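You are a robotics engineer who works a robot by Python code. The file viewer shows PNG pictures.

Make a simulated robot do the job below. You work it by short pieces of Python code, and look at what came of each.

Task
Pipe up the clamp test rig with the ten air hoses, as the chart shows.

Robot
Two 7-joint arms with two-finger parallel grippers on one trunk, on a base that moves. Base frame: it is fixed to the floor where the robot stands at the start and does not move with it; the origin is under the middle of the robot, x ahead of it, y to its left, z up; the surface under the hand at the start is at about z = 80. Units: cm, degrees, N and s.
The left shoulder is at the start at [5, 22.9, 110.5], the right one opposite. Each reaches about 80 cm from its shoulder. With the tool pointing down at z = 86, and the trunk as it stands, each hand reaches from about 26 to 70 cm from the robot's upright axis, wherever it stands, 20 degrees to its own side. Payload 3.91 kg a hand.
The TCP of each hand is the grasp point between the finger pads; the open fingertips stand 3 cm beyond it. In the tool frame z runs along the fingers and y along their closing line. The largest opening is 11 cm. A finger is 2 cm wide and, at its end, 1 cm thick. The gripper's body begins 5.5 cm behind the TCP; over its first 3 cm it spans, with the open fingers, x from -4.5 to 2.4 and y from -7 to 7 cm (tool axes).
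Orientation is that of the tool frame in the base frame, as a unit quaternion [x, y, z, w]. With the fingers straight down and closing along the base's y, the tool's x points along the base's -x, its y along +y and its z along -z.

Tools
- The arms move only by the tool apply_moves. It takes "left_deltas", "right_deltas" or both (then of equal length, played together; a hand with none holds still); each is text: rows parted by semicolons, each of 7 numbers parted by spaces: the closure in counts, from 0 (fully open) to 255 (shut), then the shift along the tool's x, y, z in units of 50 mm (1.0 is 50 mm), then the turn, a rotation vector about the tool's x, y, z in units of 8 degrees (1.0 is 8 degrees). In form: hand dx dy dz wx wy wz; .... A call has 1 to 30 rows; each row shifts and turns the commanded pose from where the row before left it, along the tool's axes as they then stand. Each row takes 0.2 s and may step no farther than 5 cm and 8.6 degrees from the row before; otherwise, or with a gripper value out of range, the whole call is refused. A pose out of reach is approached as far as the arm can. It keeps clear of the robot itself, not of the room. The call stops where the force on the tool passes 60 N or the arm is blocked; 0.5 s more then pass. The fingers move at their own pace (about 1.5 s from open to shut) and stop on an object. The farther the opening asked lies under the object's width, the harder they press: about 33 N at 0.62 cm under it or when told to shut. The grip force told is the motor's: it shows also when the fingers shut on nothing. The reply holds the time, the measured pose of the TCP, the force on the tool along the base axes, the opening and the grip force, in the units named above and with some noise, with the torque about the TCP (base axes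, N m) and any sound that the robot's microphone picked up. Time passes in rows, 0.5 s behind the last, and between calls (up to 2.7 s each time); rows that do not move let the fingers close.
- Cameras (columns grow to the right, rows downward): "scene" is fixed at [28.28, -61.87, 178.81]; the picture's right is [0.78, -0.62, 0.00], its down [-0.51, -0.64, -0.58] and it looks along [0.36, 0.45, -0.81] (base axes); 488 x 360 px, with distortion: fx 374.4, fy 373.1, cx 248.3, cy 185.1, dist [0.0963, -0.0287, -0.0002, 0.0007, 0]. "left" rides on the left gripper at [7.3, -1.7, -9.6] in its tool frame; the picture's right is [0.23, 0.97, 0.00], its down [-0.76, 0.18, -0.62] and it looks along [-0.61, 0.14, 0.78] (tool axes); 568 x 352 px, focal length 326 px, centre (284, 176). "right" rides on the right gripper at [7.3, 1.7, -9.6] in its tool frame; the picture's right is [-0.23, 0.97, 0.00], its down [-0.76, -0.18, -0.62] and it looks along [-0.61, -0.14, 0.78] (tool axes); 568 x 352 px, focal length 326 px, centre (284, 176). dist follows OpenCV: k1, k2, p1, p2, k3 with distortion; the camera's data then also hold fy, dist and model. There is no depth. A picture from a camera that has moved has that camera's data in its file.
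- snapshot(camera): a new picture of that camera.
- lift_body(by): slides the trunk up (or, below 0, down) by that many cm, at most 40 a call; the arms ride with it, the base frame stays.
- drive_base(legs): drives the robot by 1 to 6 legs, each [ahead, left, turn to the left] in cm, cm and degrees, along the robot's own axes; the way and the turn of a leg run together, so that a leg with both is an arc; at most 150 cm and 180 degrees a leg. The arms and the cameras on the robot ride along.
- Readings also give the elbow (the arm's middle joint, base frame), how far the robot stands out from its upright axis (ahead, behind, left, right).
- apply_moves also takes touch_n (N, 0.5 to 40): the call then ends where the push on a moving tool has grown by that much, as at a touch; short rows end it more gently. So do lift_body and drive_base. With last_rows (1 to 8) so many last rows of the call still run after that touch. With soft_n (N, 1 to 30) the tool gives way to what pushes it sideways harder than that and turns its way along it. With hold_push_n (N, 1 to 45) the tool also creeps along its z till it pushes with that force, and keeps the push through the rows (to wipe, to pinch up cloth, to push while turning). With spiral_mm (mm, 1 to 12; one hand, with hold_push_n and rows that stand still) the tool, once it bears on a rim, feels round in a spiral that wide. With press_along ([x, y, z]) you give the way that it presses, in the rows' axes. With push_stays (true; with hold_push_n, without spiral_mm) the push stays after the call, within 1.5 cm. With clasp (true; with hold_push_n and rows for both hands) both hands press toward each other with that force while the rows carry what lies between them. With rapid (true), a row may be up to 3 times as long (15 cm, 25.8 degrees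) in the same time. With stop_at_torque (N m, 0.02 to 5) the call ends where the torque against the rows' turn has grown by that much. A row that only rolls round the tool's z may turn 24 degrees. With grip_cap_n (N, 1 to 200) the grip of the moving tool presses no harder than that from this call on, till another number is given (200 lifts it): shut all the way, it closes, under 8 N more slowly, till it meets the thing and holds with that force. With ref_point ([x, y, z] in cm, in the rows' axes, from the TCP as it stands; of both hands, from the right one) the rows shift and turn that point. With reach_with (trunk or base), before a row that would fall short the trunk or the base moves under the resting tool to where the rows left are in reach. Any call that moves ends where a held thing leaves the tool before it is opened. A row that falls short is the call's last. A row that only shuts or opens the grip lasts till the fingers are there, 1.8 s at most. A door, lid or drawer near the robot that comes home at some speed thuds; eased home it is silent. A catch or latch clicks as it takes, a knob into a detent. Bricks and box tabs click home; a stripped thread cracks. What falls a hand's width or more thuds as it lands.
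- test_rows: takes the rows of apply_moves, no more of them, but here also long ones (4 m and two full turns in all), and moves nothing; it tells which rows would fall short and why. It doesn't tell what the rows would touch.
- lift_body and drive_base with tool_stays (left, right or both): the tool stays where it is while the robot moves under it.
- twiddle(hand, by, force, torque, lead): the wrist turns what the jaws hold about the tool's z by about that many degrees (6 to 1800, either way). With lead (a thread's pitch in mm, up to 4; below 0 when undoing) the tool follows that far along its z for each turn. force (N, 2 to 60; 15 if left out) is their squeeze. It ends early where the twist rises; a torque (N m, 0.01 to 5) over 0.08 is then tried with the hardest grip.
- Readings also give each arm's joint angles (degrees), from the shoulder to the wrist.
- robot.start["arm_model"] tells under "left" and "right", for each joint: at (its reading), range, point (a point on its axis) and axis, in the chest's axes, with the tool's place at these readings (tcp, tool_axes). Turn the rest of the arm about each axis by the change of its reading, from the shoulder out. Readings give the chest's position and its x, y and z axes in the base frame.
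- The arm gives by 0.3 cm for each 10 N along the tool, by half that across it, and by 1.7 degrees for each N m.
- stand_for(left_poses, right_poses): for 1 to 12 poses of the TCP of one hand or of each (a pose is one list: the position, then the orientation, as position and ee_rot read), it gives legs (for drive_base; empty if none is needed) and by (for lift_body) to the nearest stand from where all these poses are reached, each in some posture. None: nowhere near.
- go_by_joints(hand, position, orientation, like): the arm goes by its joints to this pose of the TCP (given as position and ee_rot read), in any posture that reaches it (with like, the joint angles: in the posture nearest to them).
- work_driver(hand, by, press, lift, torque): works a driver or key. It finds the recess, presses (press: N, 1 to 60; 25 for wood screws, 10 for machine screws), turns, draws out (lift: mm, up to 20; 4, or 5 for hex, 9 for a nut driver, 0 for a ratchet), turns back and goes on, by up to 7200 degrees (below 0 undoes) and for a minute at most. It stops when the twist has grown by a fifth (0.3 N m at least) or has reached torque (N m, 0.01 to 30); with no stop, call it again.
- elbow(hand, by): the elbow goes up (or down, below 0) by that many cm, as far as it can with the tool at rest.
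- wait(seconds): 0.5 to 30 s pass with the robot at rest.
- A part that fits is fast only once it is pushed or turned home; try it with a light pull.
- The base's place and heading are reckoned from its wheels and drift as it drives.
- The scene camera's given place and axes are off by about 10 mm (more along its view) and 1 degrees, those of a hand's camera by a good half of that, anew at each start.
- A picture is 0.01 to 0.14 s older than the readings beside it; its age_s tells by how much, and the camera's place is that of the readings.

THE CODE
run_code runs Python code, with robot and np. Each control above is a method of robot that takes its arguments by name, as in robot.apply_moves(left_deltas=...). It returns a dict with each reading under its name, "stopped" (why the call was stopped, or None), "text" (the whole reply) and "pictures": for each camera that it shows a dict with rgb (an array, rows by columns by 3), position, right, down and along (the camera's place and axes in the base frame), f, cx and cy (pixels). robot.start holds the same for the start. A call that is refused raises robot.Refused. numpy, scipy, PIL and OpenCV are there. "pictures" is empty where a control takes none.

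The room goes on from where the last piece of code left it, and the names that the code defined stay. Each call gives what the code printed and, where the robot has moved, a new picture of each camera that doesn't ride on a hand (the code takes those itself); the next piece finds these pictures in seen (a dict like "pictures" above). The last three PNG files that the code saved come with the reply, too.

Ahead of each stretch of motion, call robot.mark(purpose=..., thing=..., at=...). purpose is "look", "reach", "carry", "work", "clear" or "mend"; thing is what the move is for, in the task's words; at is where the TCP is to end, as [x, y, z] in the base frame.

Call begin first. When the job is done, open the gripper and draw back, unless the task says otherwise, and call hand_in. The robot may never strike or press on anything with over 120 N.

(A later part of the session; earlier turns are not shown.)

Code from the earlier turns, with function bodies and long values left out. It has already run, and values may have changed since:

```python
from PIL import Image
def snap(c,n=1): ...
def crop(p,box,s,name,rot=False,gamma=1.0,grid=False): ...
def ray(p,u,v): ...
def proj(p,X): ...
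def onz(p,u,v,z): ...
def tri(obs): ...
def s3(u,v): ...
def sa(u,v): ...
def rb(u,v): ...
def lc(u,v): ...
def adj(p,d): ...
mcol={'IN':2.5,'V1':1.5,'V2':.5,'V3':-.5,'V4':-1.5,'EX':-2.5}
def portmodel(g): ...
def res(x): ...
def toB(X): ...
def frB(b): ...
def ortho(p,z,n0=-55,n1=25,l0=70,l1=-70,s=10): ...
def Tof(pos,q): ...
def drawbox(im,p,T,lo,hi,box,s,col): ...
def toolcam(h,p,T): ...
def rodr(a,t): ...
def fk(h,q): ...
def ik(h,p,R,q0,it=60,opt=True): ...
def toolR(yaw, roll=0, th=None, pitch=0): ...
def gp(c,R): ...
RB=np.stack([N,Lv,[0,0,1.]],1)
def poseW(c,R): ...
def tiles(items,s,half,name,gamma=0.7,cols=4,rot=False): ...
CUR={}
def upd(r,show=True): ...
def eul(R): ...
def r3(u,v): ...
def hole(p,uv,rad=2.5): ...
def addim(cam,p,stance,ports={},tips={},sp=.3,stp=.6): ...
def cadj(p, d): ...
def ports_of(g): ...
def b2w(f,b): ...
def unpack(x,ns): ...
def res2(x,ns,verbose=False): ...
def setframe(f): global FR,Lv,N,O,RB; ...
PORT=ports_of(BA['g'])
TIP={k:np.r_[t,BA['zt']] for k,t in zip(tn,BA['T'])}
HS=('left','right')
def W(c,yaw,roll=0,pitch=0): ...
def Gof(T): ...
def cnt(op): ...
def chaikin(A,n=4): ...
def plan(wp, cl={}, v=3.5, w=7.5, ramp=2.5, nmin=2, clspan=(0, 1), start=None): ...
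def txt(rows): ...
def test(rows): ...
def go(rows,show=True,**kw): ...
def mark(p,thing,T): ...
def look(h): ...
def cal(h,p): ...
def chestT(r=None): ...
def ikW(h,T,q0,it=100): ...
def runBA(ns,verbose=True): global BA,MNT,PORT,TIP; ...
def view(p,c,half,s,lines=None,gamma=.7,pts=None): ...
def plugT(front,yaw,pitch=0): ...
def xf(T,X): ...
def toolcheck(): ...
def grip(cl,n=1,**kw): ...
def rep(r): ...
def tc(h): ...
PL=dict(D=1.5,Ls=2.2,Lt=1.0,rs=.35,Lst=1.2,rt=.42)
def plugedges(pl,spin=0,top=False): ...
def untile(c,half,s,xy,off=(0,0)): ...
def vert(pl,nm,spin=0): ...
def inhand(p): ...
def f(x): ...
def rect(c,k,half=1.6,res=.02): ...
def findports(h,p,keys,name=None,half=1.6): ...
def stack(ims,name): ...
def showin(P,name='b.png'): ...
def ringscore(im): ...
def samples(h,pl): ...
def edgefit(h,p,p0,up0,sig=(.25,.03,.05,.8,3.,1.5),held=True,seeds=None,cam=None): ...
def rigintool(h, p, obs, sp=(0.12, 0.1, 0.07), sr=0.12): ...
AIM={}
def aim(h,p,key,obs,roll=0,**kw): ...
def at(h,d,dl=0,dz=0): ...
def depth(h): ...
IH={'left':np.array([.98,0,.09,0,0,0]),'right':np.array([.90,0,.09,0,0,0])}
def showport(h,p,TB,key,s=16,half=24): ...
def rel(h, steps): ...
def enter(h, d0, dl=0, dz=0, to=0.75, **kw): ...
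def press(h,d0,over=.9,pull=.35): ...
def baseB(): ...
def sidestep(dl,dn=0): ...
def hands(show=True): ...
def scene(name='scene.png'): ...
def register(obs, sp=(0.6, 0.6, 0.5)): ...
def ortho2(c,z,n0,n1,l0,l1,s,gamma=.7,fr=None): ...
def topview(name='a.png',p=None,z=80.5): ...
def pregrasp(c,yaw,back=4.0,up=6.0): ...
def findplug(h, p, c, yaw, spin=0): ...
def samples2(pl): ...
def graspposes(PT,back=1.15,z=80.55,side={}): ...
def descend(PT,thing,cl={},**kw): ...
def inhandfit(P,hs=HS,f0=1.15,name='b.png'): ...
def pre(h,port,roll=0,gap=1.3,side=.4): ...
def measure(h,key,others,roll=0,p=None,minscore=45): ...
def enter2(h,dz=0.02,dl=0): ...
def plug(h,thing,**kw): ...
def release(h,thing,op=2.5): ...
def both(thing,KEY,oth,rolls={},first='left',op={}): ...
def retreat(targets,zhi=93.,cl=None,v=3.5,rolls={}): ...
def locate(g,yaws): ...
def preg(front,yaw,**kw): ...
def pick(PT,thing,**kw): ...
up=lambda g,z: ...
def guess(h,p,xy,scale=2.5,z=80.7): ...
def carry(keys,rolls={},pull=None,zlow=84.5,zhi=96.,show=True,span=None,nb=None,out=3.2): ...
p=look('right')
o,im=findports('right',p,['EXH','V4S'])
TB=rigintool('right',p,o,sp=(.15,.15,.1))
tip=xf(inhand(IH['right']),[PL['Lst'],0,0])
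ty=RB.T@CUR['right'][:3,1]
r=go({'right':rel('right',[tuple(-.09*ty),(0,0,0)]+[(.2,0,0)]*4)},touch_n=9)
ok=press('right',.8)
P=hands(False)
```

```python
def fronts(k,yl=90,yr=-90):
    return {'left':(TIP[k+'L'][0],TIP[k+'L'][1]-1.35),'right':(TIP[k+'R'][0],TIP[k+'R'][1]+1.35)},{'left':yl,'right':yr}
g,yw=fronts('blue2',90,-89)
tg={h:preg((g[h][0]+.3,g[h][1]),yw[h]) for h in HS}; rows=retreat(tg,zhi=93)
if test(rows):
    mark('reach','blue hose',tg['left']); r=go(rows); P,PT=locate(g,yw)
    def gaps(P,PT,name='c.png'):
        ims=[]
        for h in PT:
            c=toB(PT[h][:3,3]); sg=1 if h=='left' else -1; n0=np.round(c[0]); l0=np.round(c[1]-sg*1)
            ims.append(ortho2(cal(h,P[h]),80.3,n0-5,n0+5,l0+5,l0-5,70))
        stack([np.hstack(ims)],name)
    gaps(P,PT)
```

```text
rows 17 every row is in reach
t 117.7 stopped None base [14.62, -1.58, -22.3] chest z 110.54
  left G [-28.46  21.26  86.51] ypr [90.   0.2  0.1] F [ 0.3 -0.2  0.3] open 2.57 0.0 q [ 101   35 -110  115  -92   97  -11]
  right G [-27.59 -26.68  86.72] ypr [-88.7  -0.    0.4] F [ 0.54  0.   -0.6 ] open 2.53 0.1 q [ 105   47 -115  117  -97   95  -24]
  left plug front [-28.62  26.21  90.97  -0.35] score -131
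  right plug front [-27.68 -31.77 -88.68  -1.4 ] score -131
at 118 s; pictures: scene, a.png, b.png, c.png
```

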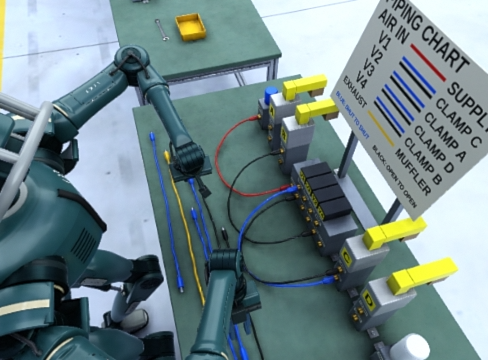

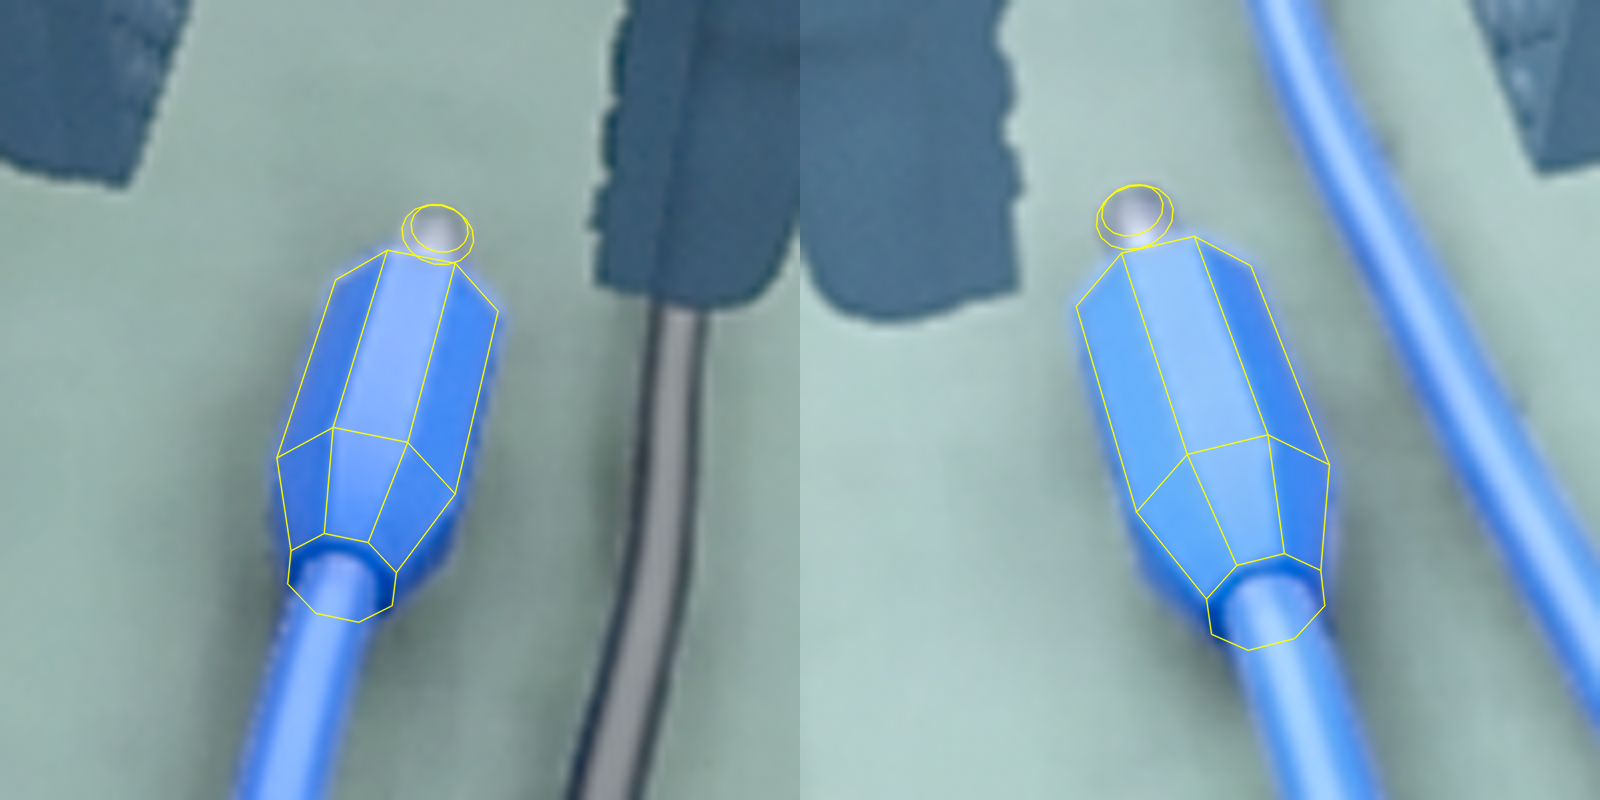

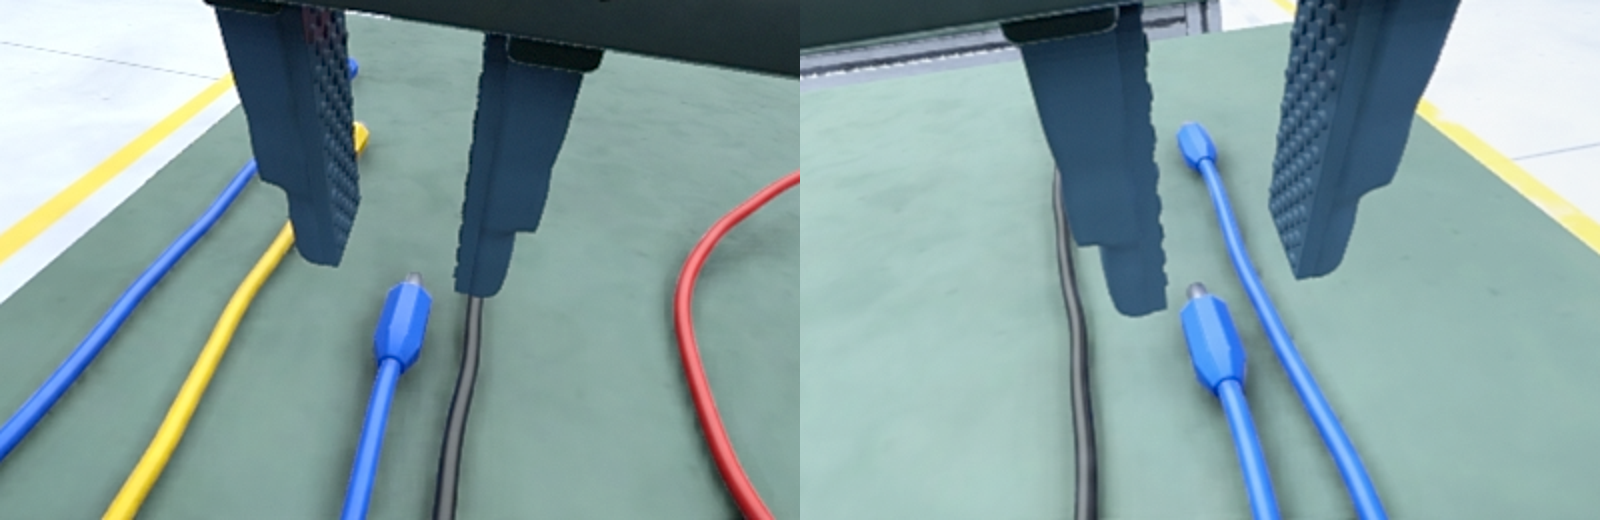

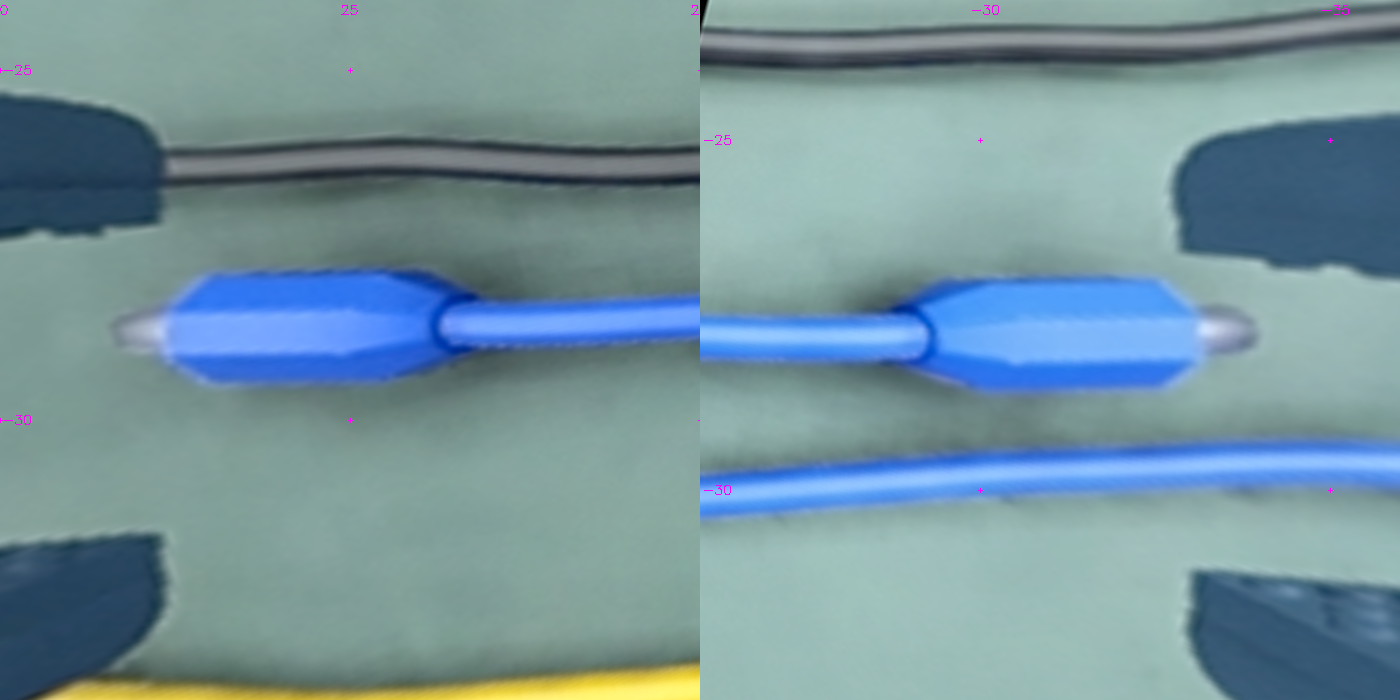

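```python
def pickJ(PT,thing,side):
    # side: hand -> final shift along n, away from the neighbour (0: centred)
    GP=graspposes(PT,back=1.2); w1={};w2={}
    for h,(g,y) in GP.items():
        s=side.get(h,0); e=np.array([1.,0,0]); s0=np.sign(s)*min(abs(s),.37); a=np.radians(y); ax=np.array([np.cos(a),np.sin(a),0])
        w1[h]=[W(up(g+s0*e-.4*ax,83.3),y),W(up(g+s0*e,81.5),y)]; w2[h]=[W(up(g+(s0+.85*(s-s0))*e,81.0),y),W(up(g+s*e,80.55),y)]
    r1,ps=plan(w1,v=1.7,ramp=1.5); r2,ps=plan(w2,v=.45,ramp=0,start={h:ps[h][-1] for h in GP}); rows={h:r1[h]+r2[h] for h in GP}
    if not test(rows): return False
    mark('reach',thing,ps['left'][-1]); r=go(rows)
    if r['stopped'] or any(r[h+'_wrist_force'][2]>8 or Gof(CUR[h])[2]>80.85 for h in GP): hands(); return False
    r=grip({h:255 for h in PT}); P=hands(False); inhandfit(P,list(PT)); return all(1.25<r[h+'_opening']<1.5 for h in PT)
print(pickJ(PT,'blue hose',{'left':-.7,'right':.95}))
```

```text
rows 9 every row is in reach
t 119.9 stopped None base [14.62, -1.58, -22.3] chest z 110.53
  left G [-29.35  25.14  80.75] ypr [91.1 -0.3  0. ] F [ 0.19 -0.46  0.3 ] open 2.57 0.1 q [  96   41 -117  117 -101   91  -12]
  right G [-26.72 -30.57  80.56] ypr [-89.    0.2  -0. ] F [-0.41 -0.06  3.4 ] open 2.52 0.0 q [  98   51 -120  113 -106   88  -27]
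t 120.8 stopped None base [14.62, -1.58, -22.3] chest z 110.52
  left G [-29.35  25.15  80.72] ypr [91.1 -0.3  0. ] F [-0.54 -0.54 -0.4 ] open 1.38 33.2 q [  96   41 -117  117 -101   91  -12]
  right G [-26.73 -30.53  80.56] ypr [-89.    0.2  -0.2] F [-0.63 -0.04  3.5 ] open 1.34 33.2 q [  98   51 -120  113 -106   88  -27]
  left in hand [ 0.87  0.01  0.07  0.54 -0.74 -0.03] -155
  right in hand [ 1.16  0.    0.08  0.29 -0.07 -0.48] -119
True
at 121 s; pictures: scene, b.png
```

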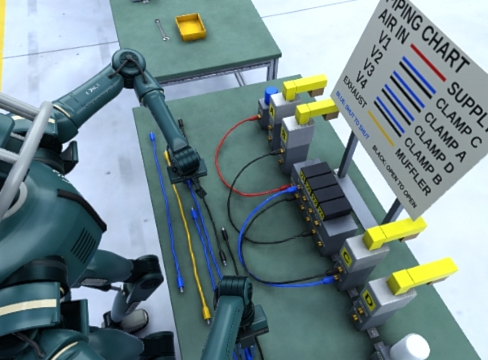

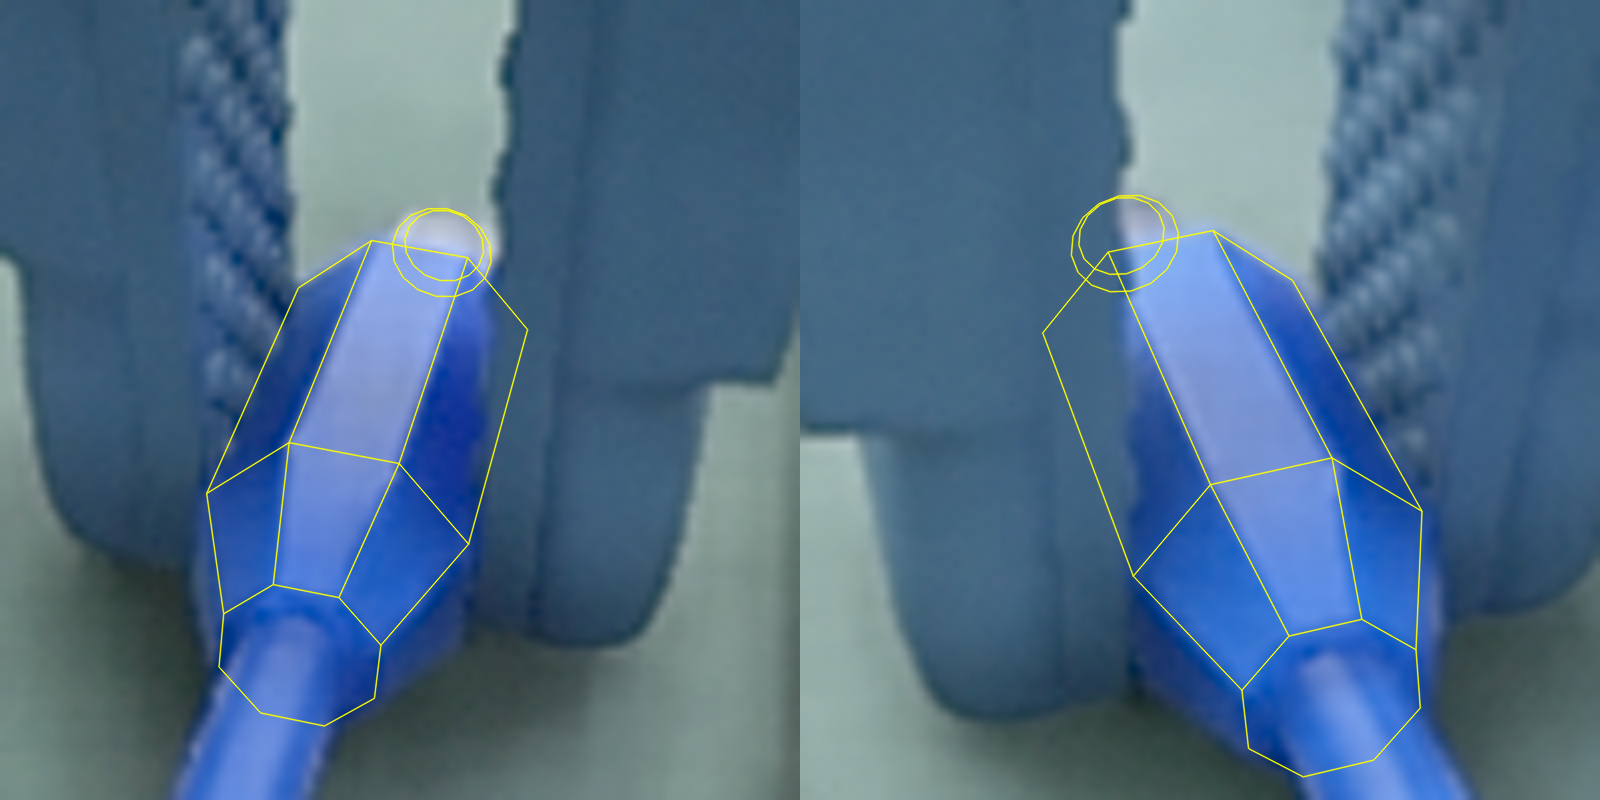

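```python
P=hands(False); IH['left'],c=edgefit('left',P['left'],[.98,0,.01,0,0,0],.01,sig=(.25,.02,.015,.6,.5,2.),seeds=[(0,0)]); print(IH['left'])
for h in HS: IH[h][3:]*=.4
KEY={'left':'B_S','right':'V4S'}; ROLL={'left':38}
rows,T1=carry(KEY,ROLL)
if test(rows):
    mark('carry','blue hose',T1['left']); r=go(rows); P=hands(); Sx=scene()
```

```text
[ 0.98  0.01  0.    0.35 -0.38 -0.39]
[-29.34  25.03  83.31] [91.  0.] [-26.72 -30.34  83.26] [-89.  -0.] 55.4
[-28.83  25.07  89.62] [82.  0.] [-26.22 -28.27  89.62] [-81.  -0.] 53.4
[-25.67  24.93  93.3 ] [68.  3.] [-23.44 -24.34  93.3 ] [-68.  -0.] 49.3
[-21.67  24.67  95.26] [54.  8.] [-19.93 -20.18  95.26] [-54.  -0.] 44.9
[-17.75  24.36  96.18] [40. 13.] [-16.49 -16.16  96.18] [-40.  -0.] 40.5
[-14.05  24.03  96.18] [27. 20.] [-13.24 -12.37  96.18] [-27.   0.] 36.4
[-10.5   23.69  95.29] [15. 28.] [-10.13  -8.8   95.42] [-15.  -0.] 32.5
[-6.84 23.4  91.63] [ 3. 35.] [-6.88 -5.8  93.16] [-3.  0.] 29.2
[-4.81 22.46 85.38] [ 0. 38.] [-4.98 -5.65 89.61] [-0. -0.] 28.4
[-3.66 20.19 84.6 ] [ 0. 38.] [-3.84 -5.65 88.99] [0. 0.] 26.2
rows 20 every row is in reach
t 125.2 stopped None base [14.62, -1.58, -22.3] chest z 110.5
  left G [-3.65 20.14 84.53] ypr [ 0.  -0.3 37.6] F [ 0.11  0.26 -0.8 ] open 1.38 33.4 q [  81   45  -94   72  -66   41 -158]
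  right G [-3.79 -5.64 89.02] ypr [-0.1 -0.1 -0.1] F [-0.39 -0.37  0.4 ] open 1.34 33.0 q [  96   15 -104   69 -100   67 -122]
at 125 s; pictures: scene, left.png, right.png, scene.png
```

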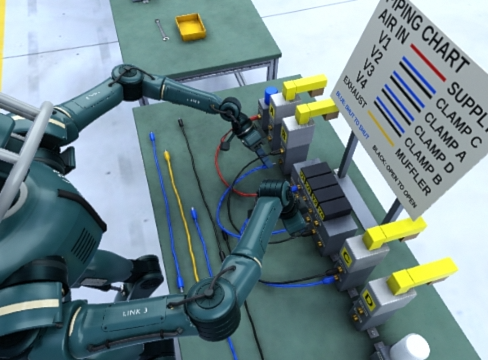

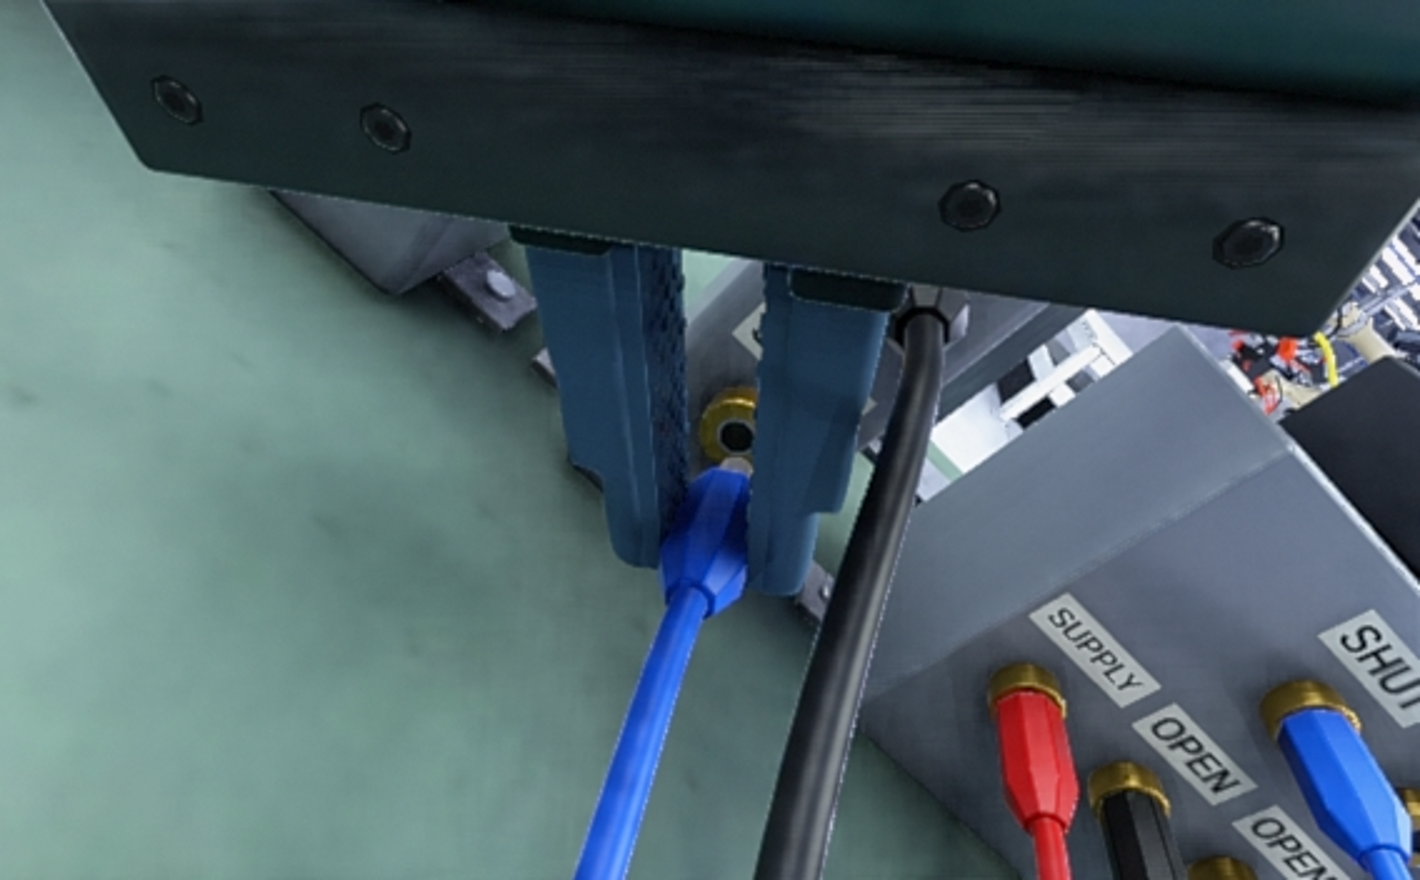

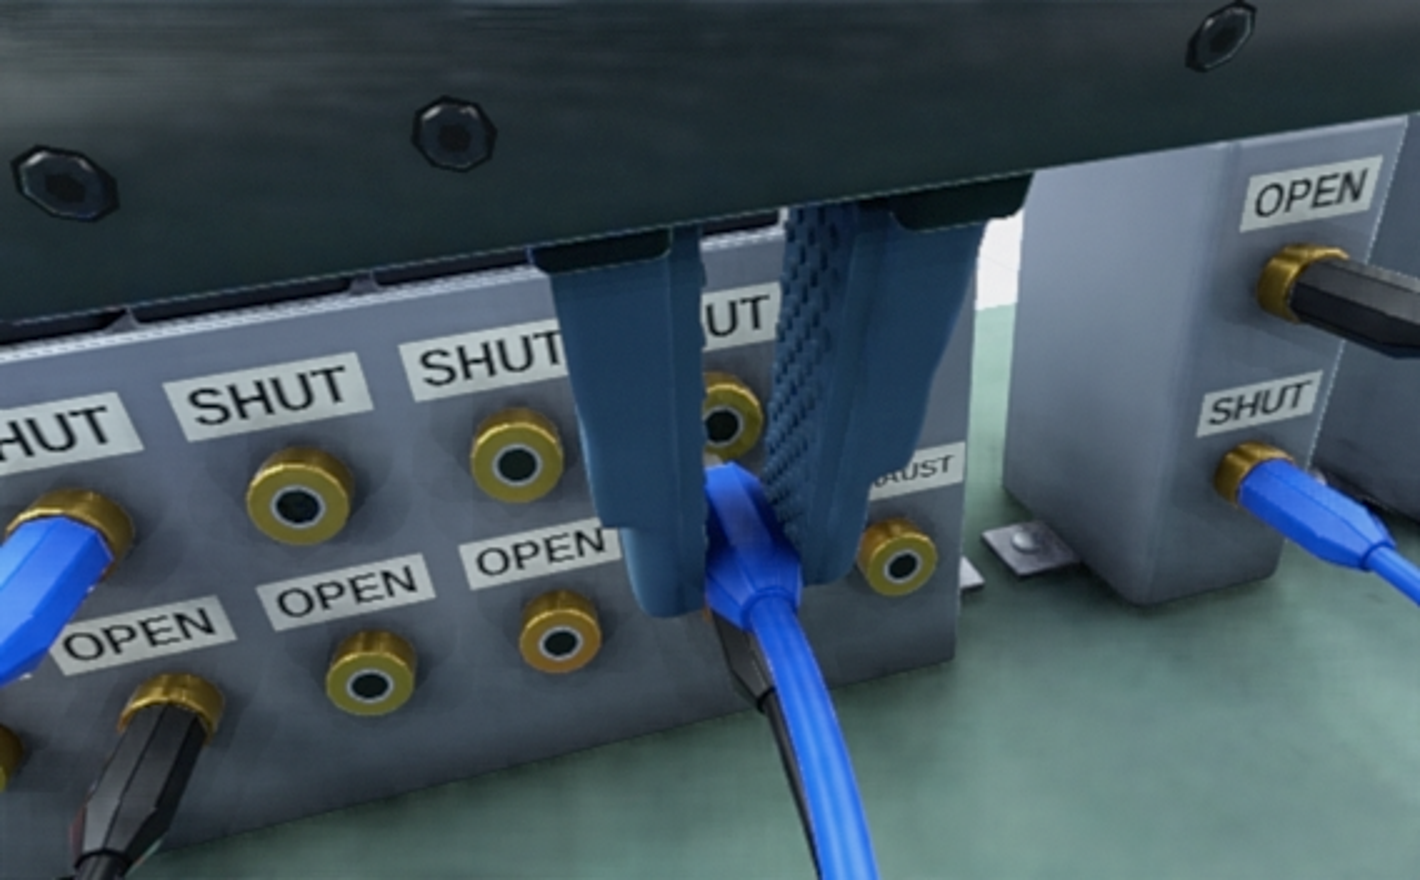

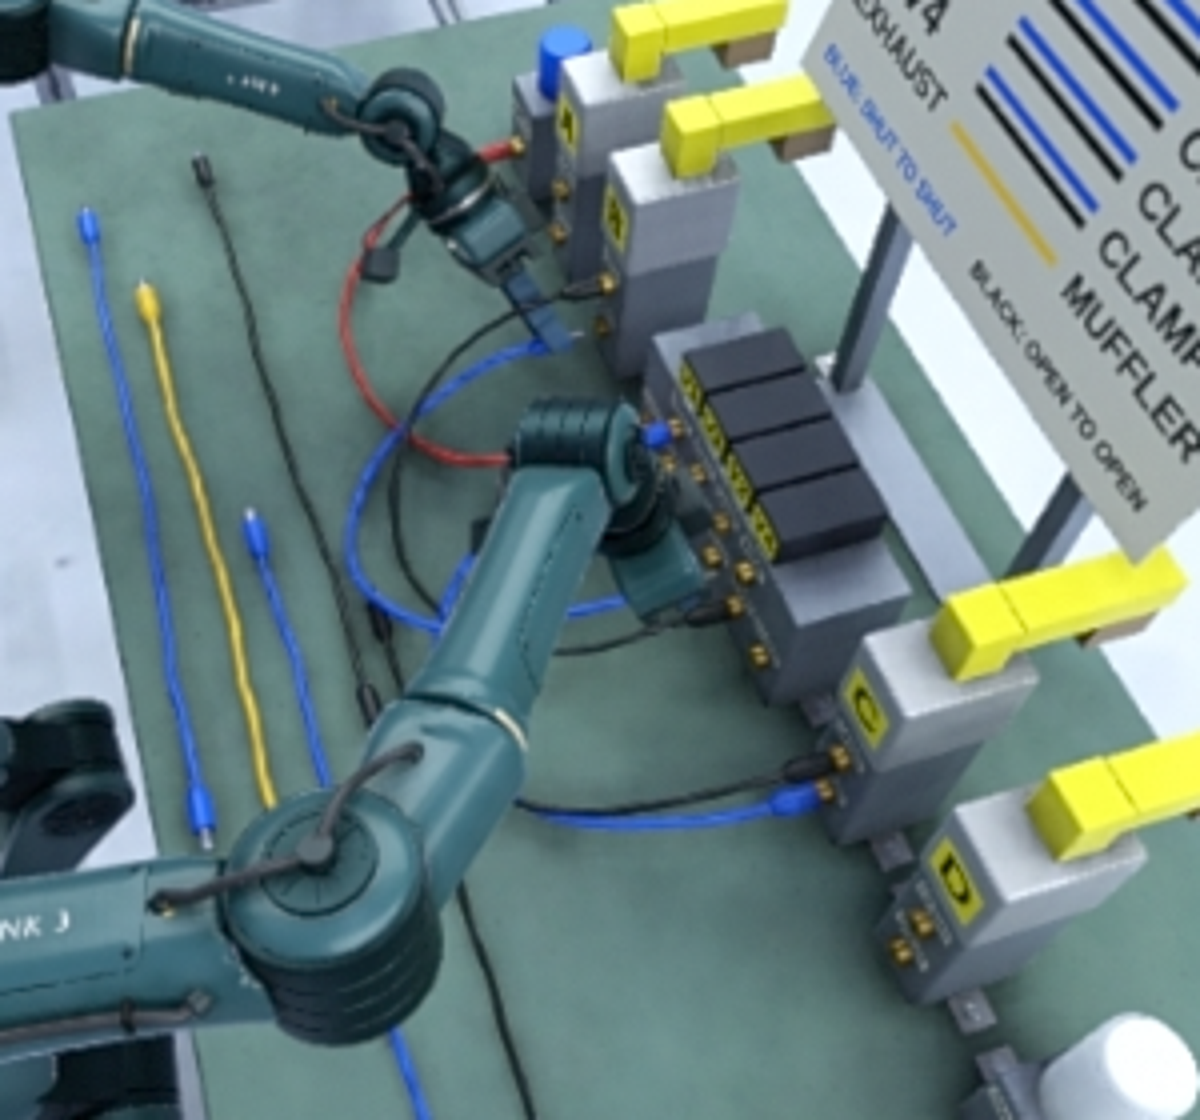

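```python
def measure(h,key,others,roll=0,p=None,minscore=36):
    p=p or look(h); o,im=findports(h,p,[key]+others)
    c=cal(h,p); o={k:v for k,v in o.items() if ringscore(rect(c,k))[30:-30,30:-30].max()>minscore}
    aim(h,p,key,o,roll,sp=(.2,.2,.1) if len(o)>2 else (.1,.1,.08))
    ov=showport(h,p,np.linalg.inv(CUR[h])@AIM[h]['TW'],key,8,20)
    return np.hstack([np.pad(ov,((0,im.shape[0]-ov.shape[0]),(0,0),(0,0))),im]),o
ok=both('blue hose',KEY,{'left':[],'right':['V3S','V2S','V2O','V3O','EXH']},ROLL,op={'left':1.95}); print(ok)
```

```text
left B_S offset l,z [-0.04  0.1 ] score 37
  left fit [-0.04  0.04 -0.06  0.02  0.05  0.  ] res px [ 0.1 -0. ]
  left B_S tip from port (n,l,z) [-1.28 -0.26  0.09] axis [ 1.    0.   -0.01]
t 127.0 stopped None base [14.62, -1.58, -22.3] chest z 110.5
  left G [-1.73 20.44 84.39] ypr [-0.1 -0.1 38.1] F [-2.73  0.62  0.6 ] open 1.38 32.9 q [  80   42  -92   65  -63   43 -163]
  right G [-3.83 -5.67 89.06] ypr [-0.3 -0.1 -0.1] F [-0.37  0.39 -0.5 ] open 1.34 33.1 q [  96   15 -104   69 -100   67 -122]
  depth [ 0.63  0.04 -0.05]
t 129.2 stopped None base [14.64, -1.59, -22.3] chest z 110.41
  left G [-1.18 20.52 84.38] ypr [ 0.3  0.6 38.3] F [ 7.72  0.64 -0.2 ] open 1.38 32.8 q [  79   41  -91   64  -63   43 -163]
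  right G [-3.76 -5.68 89.02] ypr [-0.3 -0.1 -0.1] F [-0.5  -0.63  0.2 ] open 1.34 32.9 q [  96   15 -104   69 -100   67 -122]
   ['heard: snap']
  depth [ 1.18  0.13 -0.04] latched True
  right V4S offset l,z [-0.12 -0.06] score 59
  right V3S offset l,z [-0.12 -0.06] score 106
  right V2S offset l,z [-0.12 -0.04] score 109
  right V2O offset l,z [-0.12  0.02] score 100
  right V3O offset l,z [-0.12  0.02] score 111
  right EXH offset l,z [0.02 0.  ] score 86
  right fit [-0.1   0.13  0.12  0.03 -0.13 -0.1 ] res px [ 0.8  0.   0.3  0.3 -0.4  0.2 -0.3 -0.2  0.3 -0.4 -0.8  0. ]
  right V4S tip from port (n,l,z) [-1.35  0.63 -0.05] axis [ 1.   -0.   -0.01]
t 132.3 stopped stopped in row 7 (right hand): the force on the tool changed by as much as was asked; the commanded pose now lies on the row's line, as far along as the tool got base [14.63, -1.58, -22.3] chest z 110.42
  left G [-1.18 20.48 84.4 ] ypr [ 0.5  0.4 38.1] F [-0.63  0.5   0.1 ] open 1.96 0.0 q [  79   41  -91   64  -63   43 -163]
  right G [-2.48 -6.43 89.1 ] ypr [ 0.4 -0.3 -0.1] F [-0.22 -1.06 -0.8 ] open 1.34 33.4 q [  96   14 -103   65  -99   66 -126]
  depth [-0.02 -0.1  -0.01]
stopped at the rim
False
at 132 s; pictures: scene, b.png
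```

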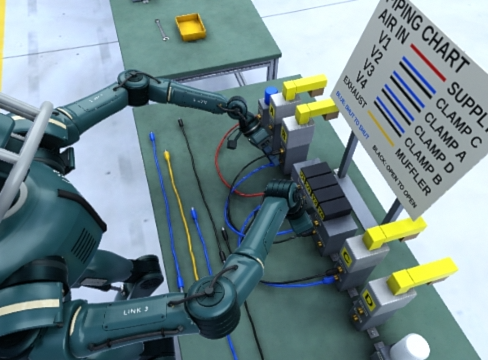

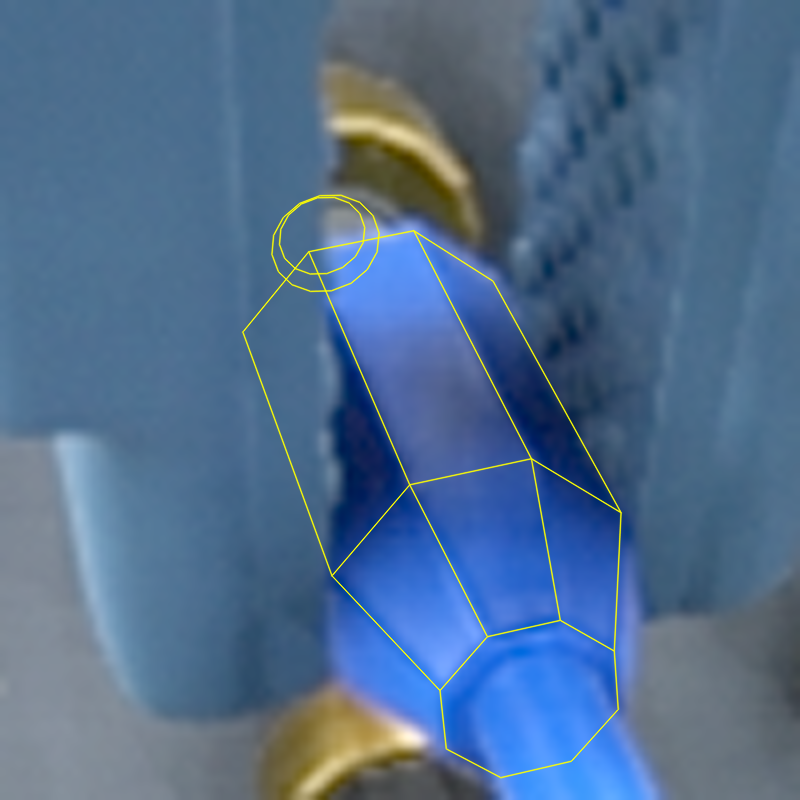

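```python
for k in PORT:
    if k[0]=='V': PORT[k][1]=mcol[k[:2]]*4.2
PORT['IN'][1]=10.39; PORT['EXH'][1]=-10.39
p=look('right'); o,im=findports('right',p,['V3S','V2S','V2O','V3O','EXH']); TB=rigintool('right',p,o,sp=(.15,.15,.1),sr=.2); tip=xf(inhand(IH['right']),[PL['Lst'],0,0]); print(xf(np.linalg.inv(TB),tip)-PORT['V4S'])
Image.fromarray(np.hstack([showport('right',p,TB,'V4S',16),view(p,proj(tc('right'),xf(TB,PORT['V4S'])),24,16,gamma=.45)])).save('a.png')
```

```text
right V3S offset l,z [-0.12 -0.02] score 109
  right V2S offset l,z [-0.1  -0.02] score 119
  right V2O offset l,z [-0.12  0.  ] score 100
  right V3O offset l,z [-0.12  0.  ] score 111
  right EXH offset l,z [-0.1   0.02] score 87
  right fit [ 0.    0.11  0.03  0.09 -0.03  0.06] res px [ 0.3  0.1 -0.2  0.1 -0.  -0.1  0.1 -0.  -0.1 -0.1]
[0.15 0.03 0.07]
at 132 s; pictures: a.png
```

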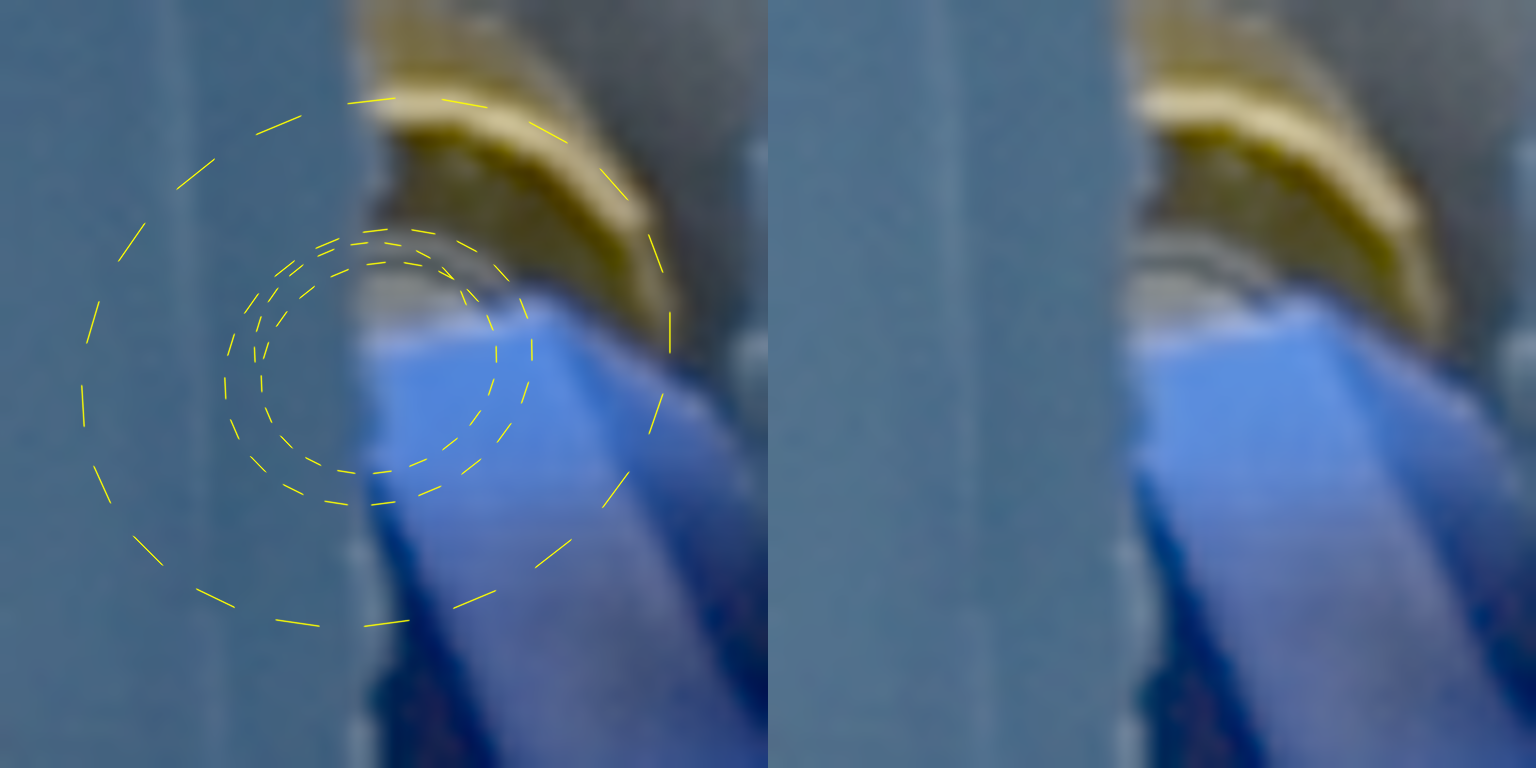

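```python
def enter2(h,dz=0.0,dl=0):
    d0=depth(h)[0]; d1=min(-.3,max(d0+.2,d0*.4))
    rows,ps=plan({h:[at(h,d1,dl,dz)]},v=.45,ramp=0,nmin=2)
    rows2,ps=plan({h:[at(h,.75,dl,dz)]},v=.27,ramp=0,start={h:at(h,d1,dl,dz)})
    r=go({h:rows[h]+rows2[h]},touch_n=12); print('  depth',depth(h)); return r
def measure(h,key,others,roll=0,p=None,minscore=30):
    p=p or look(h); o,im=findports(h,p,[key]+others)
    c=cal(h,p); o={k:v for k,v in o.items() if ringscore(rect(c,k))[30:-30,30:-30].max()>(minscore if k==key else 55)}
    aim(h,p,key,o,roll,sp=(.12,.2,.07) if len(o)>2 else (.1,.15,.07),sr=.2)
    ov=showport(h,p,np.linalg.inv(CUR[h])@AIM[h]['TW'],key,8,20)
    return np.hstack([np.pad(ov,((0,im.shape[0]-ov.shape[0]),(0,0),(0,0))),im]),o
mark('work','blue hose',at('right',1.25))
r=go({'right':rel('right',[(0,-.02,-.06)]+[(.2,0,0)]*3)},touch_n=12); print(depth('right'))
if r['stopped'] is None:
    ok=press('right',.72)
    if ok: release('right','blue hose')
P=hands(False); Image.fromarray(np.hstack([view(P[h],proj(tc(h),[0,0,2.2]),70,5,gamma=.6) for h in HS])).save('b.png'); topview('c.png')
```

```text
t 133.6 stopped None base [14.62, -1.58, -22.3] chest z 110.42
  left G [-1.22 20.46 84.44] ypr [ 0.5  0.4 38.1] F [-0.59 -0.13 -0.2 ] open 1.96 0.0 q [  79   41  -91   64  -63   43 -163]
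  right G [-2.01 -6.26 89.2 ] ypr [ 0.4 -0.3 -0.1] F [-3.25 -0.77  1.2 ] open 1.34 32.4 q [  96   14 -103   63  -99   66 -127]
[0.45 0.1  0.09]
t 136.0 stopped None base [14.64, -1.58, -22.3] chest z 110.43
  left G [-1.13 20.44 84.33] ypr [ 0.5  0.4 38.1] F [ 0.26 -0.65  0.5 ] open 1.96 0.0 q [  79   41  -91   64  -63   43 -163]
  right G [-1.2  -6.33 89.16] ypr [ 0.4  0.5 -0.1] F [9.89 1.95 0.3 ] open 1.34 32.8 q [  95   13 -103   62  -99   66 -128]
   ['heard: snap']
  depth [1.26 0.03 0.08] latched True
at 137 s; pictures: scene, b.png, c.png
```

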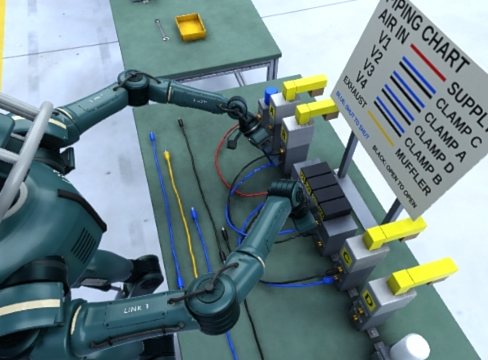

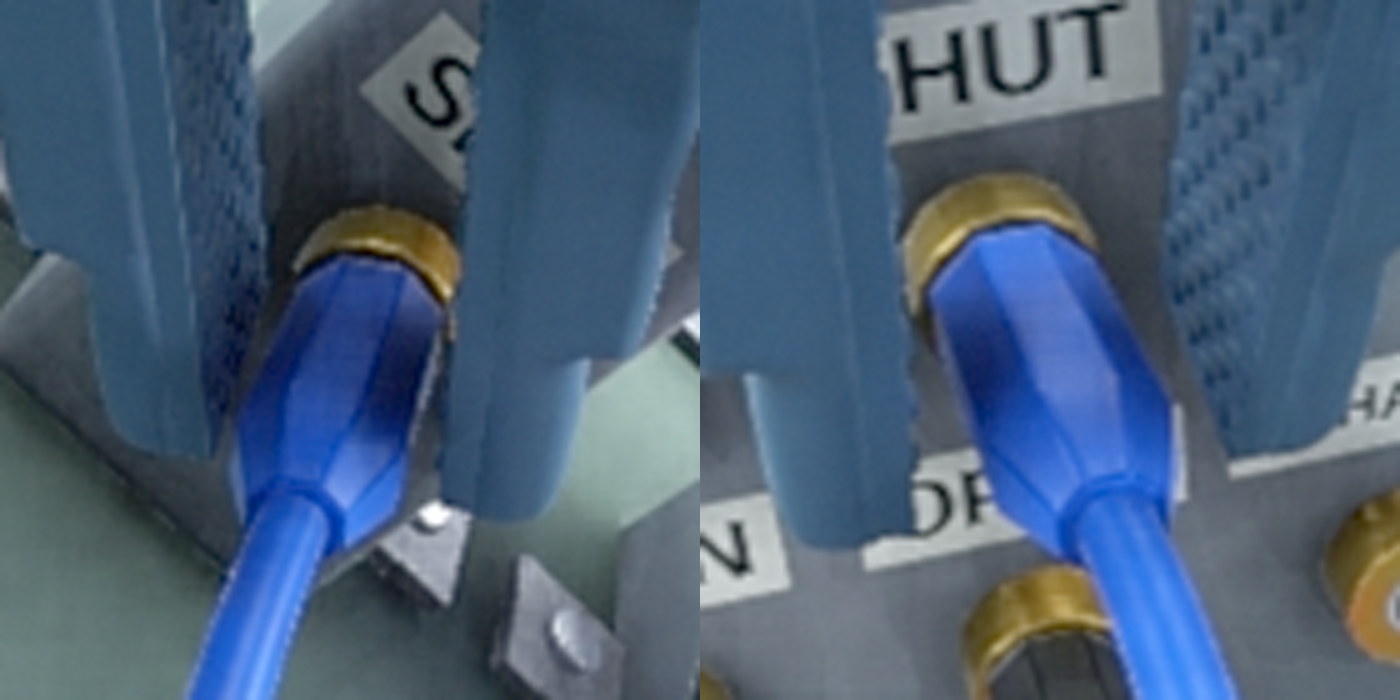

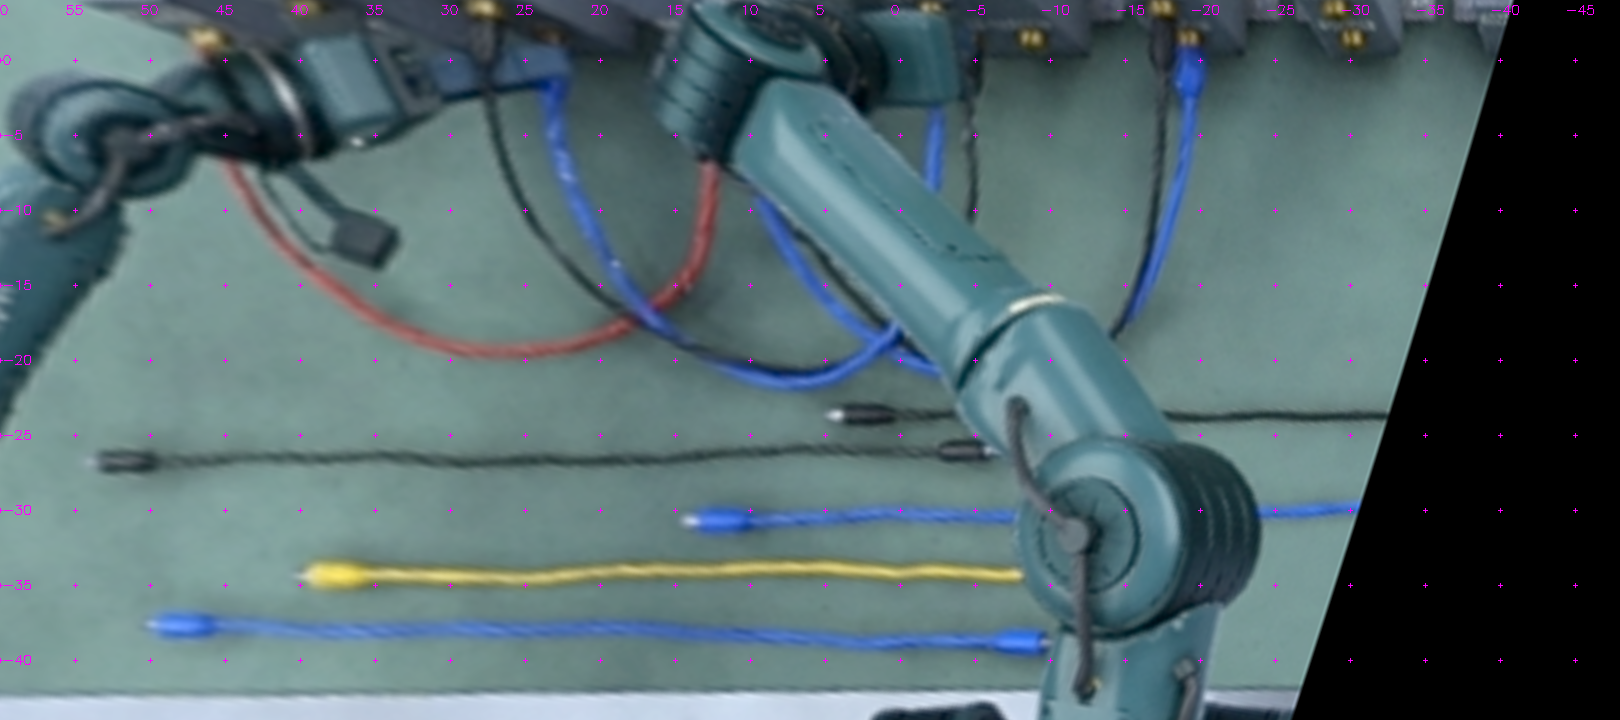

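```python
DL=15.7
g,yw=fronts('blk1',90,-90)
tg={h:preg((g[h][0],g[h][1]-DL),yw[h]) for h in HS}; rows=retreat(tg,zhi=93)
if test(rows):
    mark('clear','blue hose',tg['left']); r=go(rows)
    mark('reach','black hose',preg(g['left'],90)); r=sidestep(DL); print(baseB())
    P=hands(); topview('c.png')
```

```text
rows 17 every row is in reach
t 141.5 stopped None base [14.62, -1.58, -22.3] chest z 110.35
  left G [-26.34  31.64  86.58] ypr [89.9 -0.3  0.3] F [ 0.52 -0.76  0.6 ] open 2.58 0.0 q [ 105   52 -115  115  -99   95  -28]
  right G [-26.34 -16.26  86.75] ypr [-90.3   0.    0.4] F [-0.39 -0.37  0.  ] open 2.56 0.0 q [ 101   28 -110  108  -90   97  -13]
t 143.4 stopped None base [20.57, 13.29, -22.2] chest z 110.39
  left G [-26.53  47.72  86.69] ypr [90.1 -0.4  0.2] F [0.17 0.39 0.7 ] open 2.58 0.1 q [ 105   52 -115  115  -99   95  -28]
  right G [-26.28  -0.13  86.79] ypr [-90.2   0.1   0.4] F [ 0.24 -0.87  0.2 ] open 2.56 0.0 q [ 101   28 -110  108  -90   97  -13]
[-67.9  17.3  -0.2]
at 143 s; pictures: scene, left.png, right.png, c.png
```

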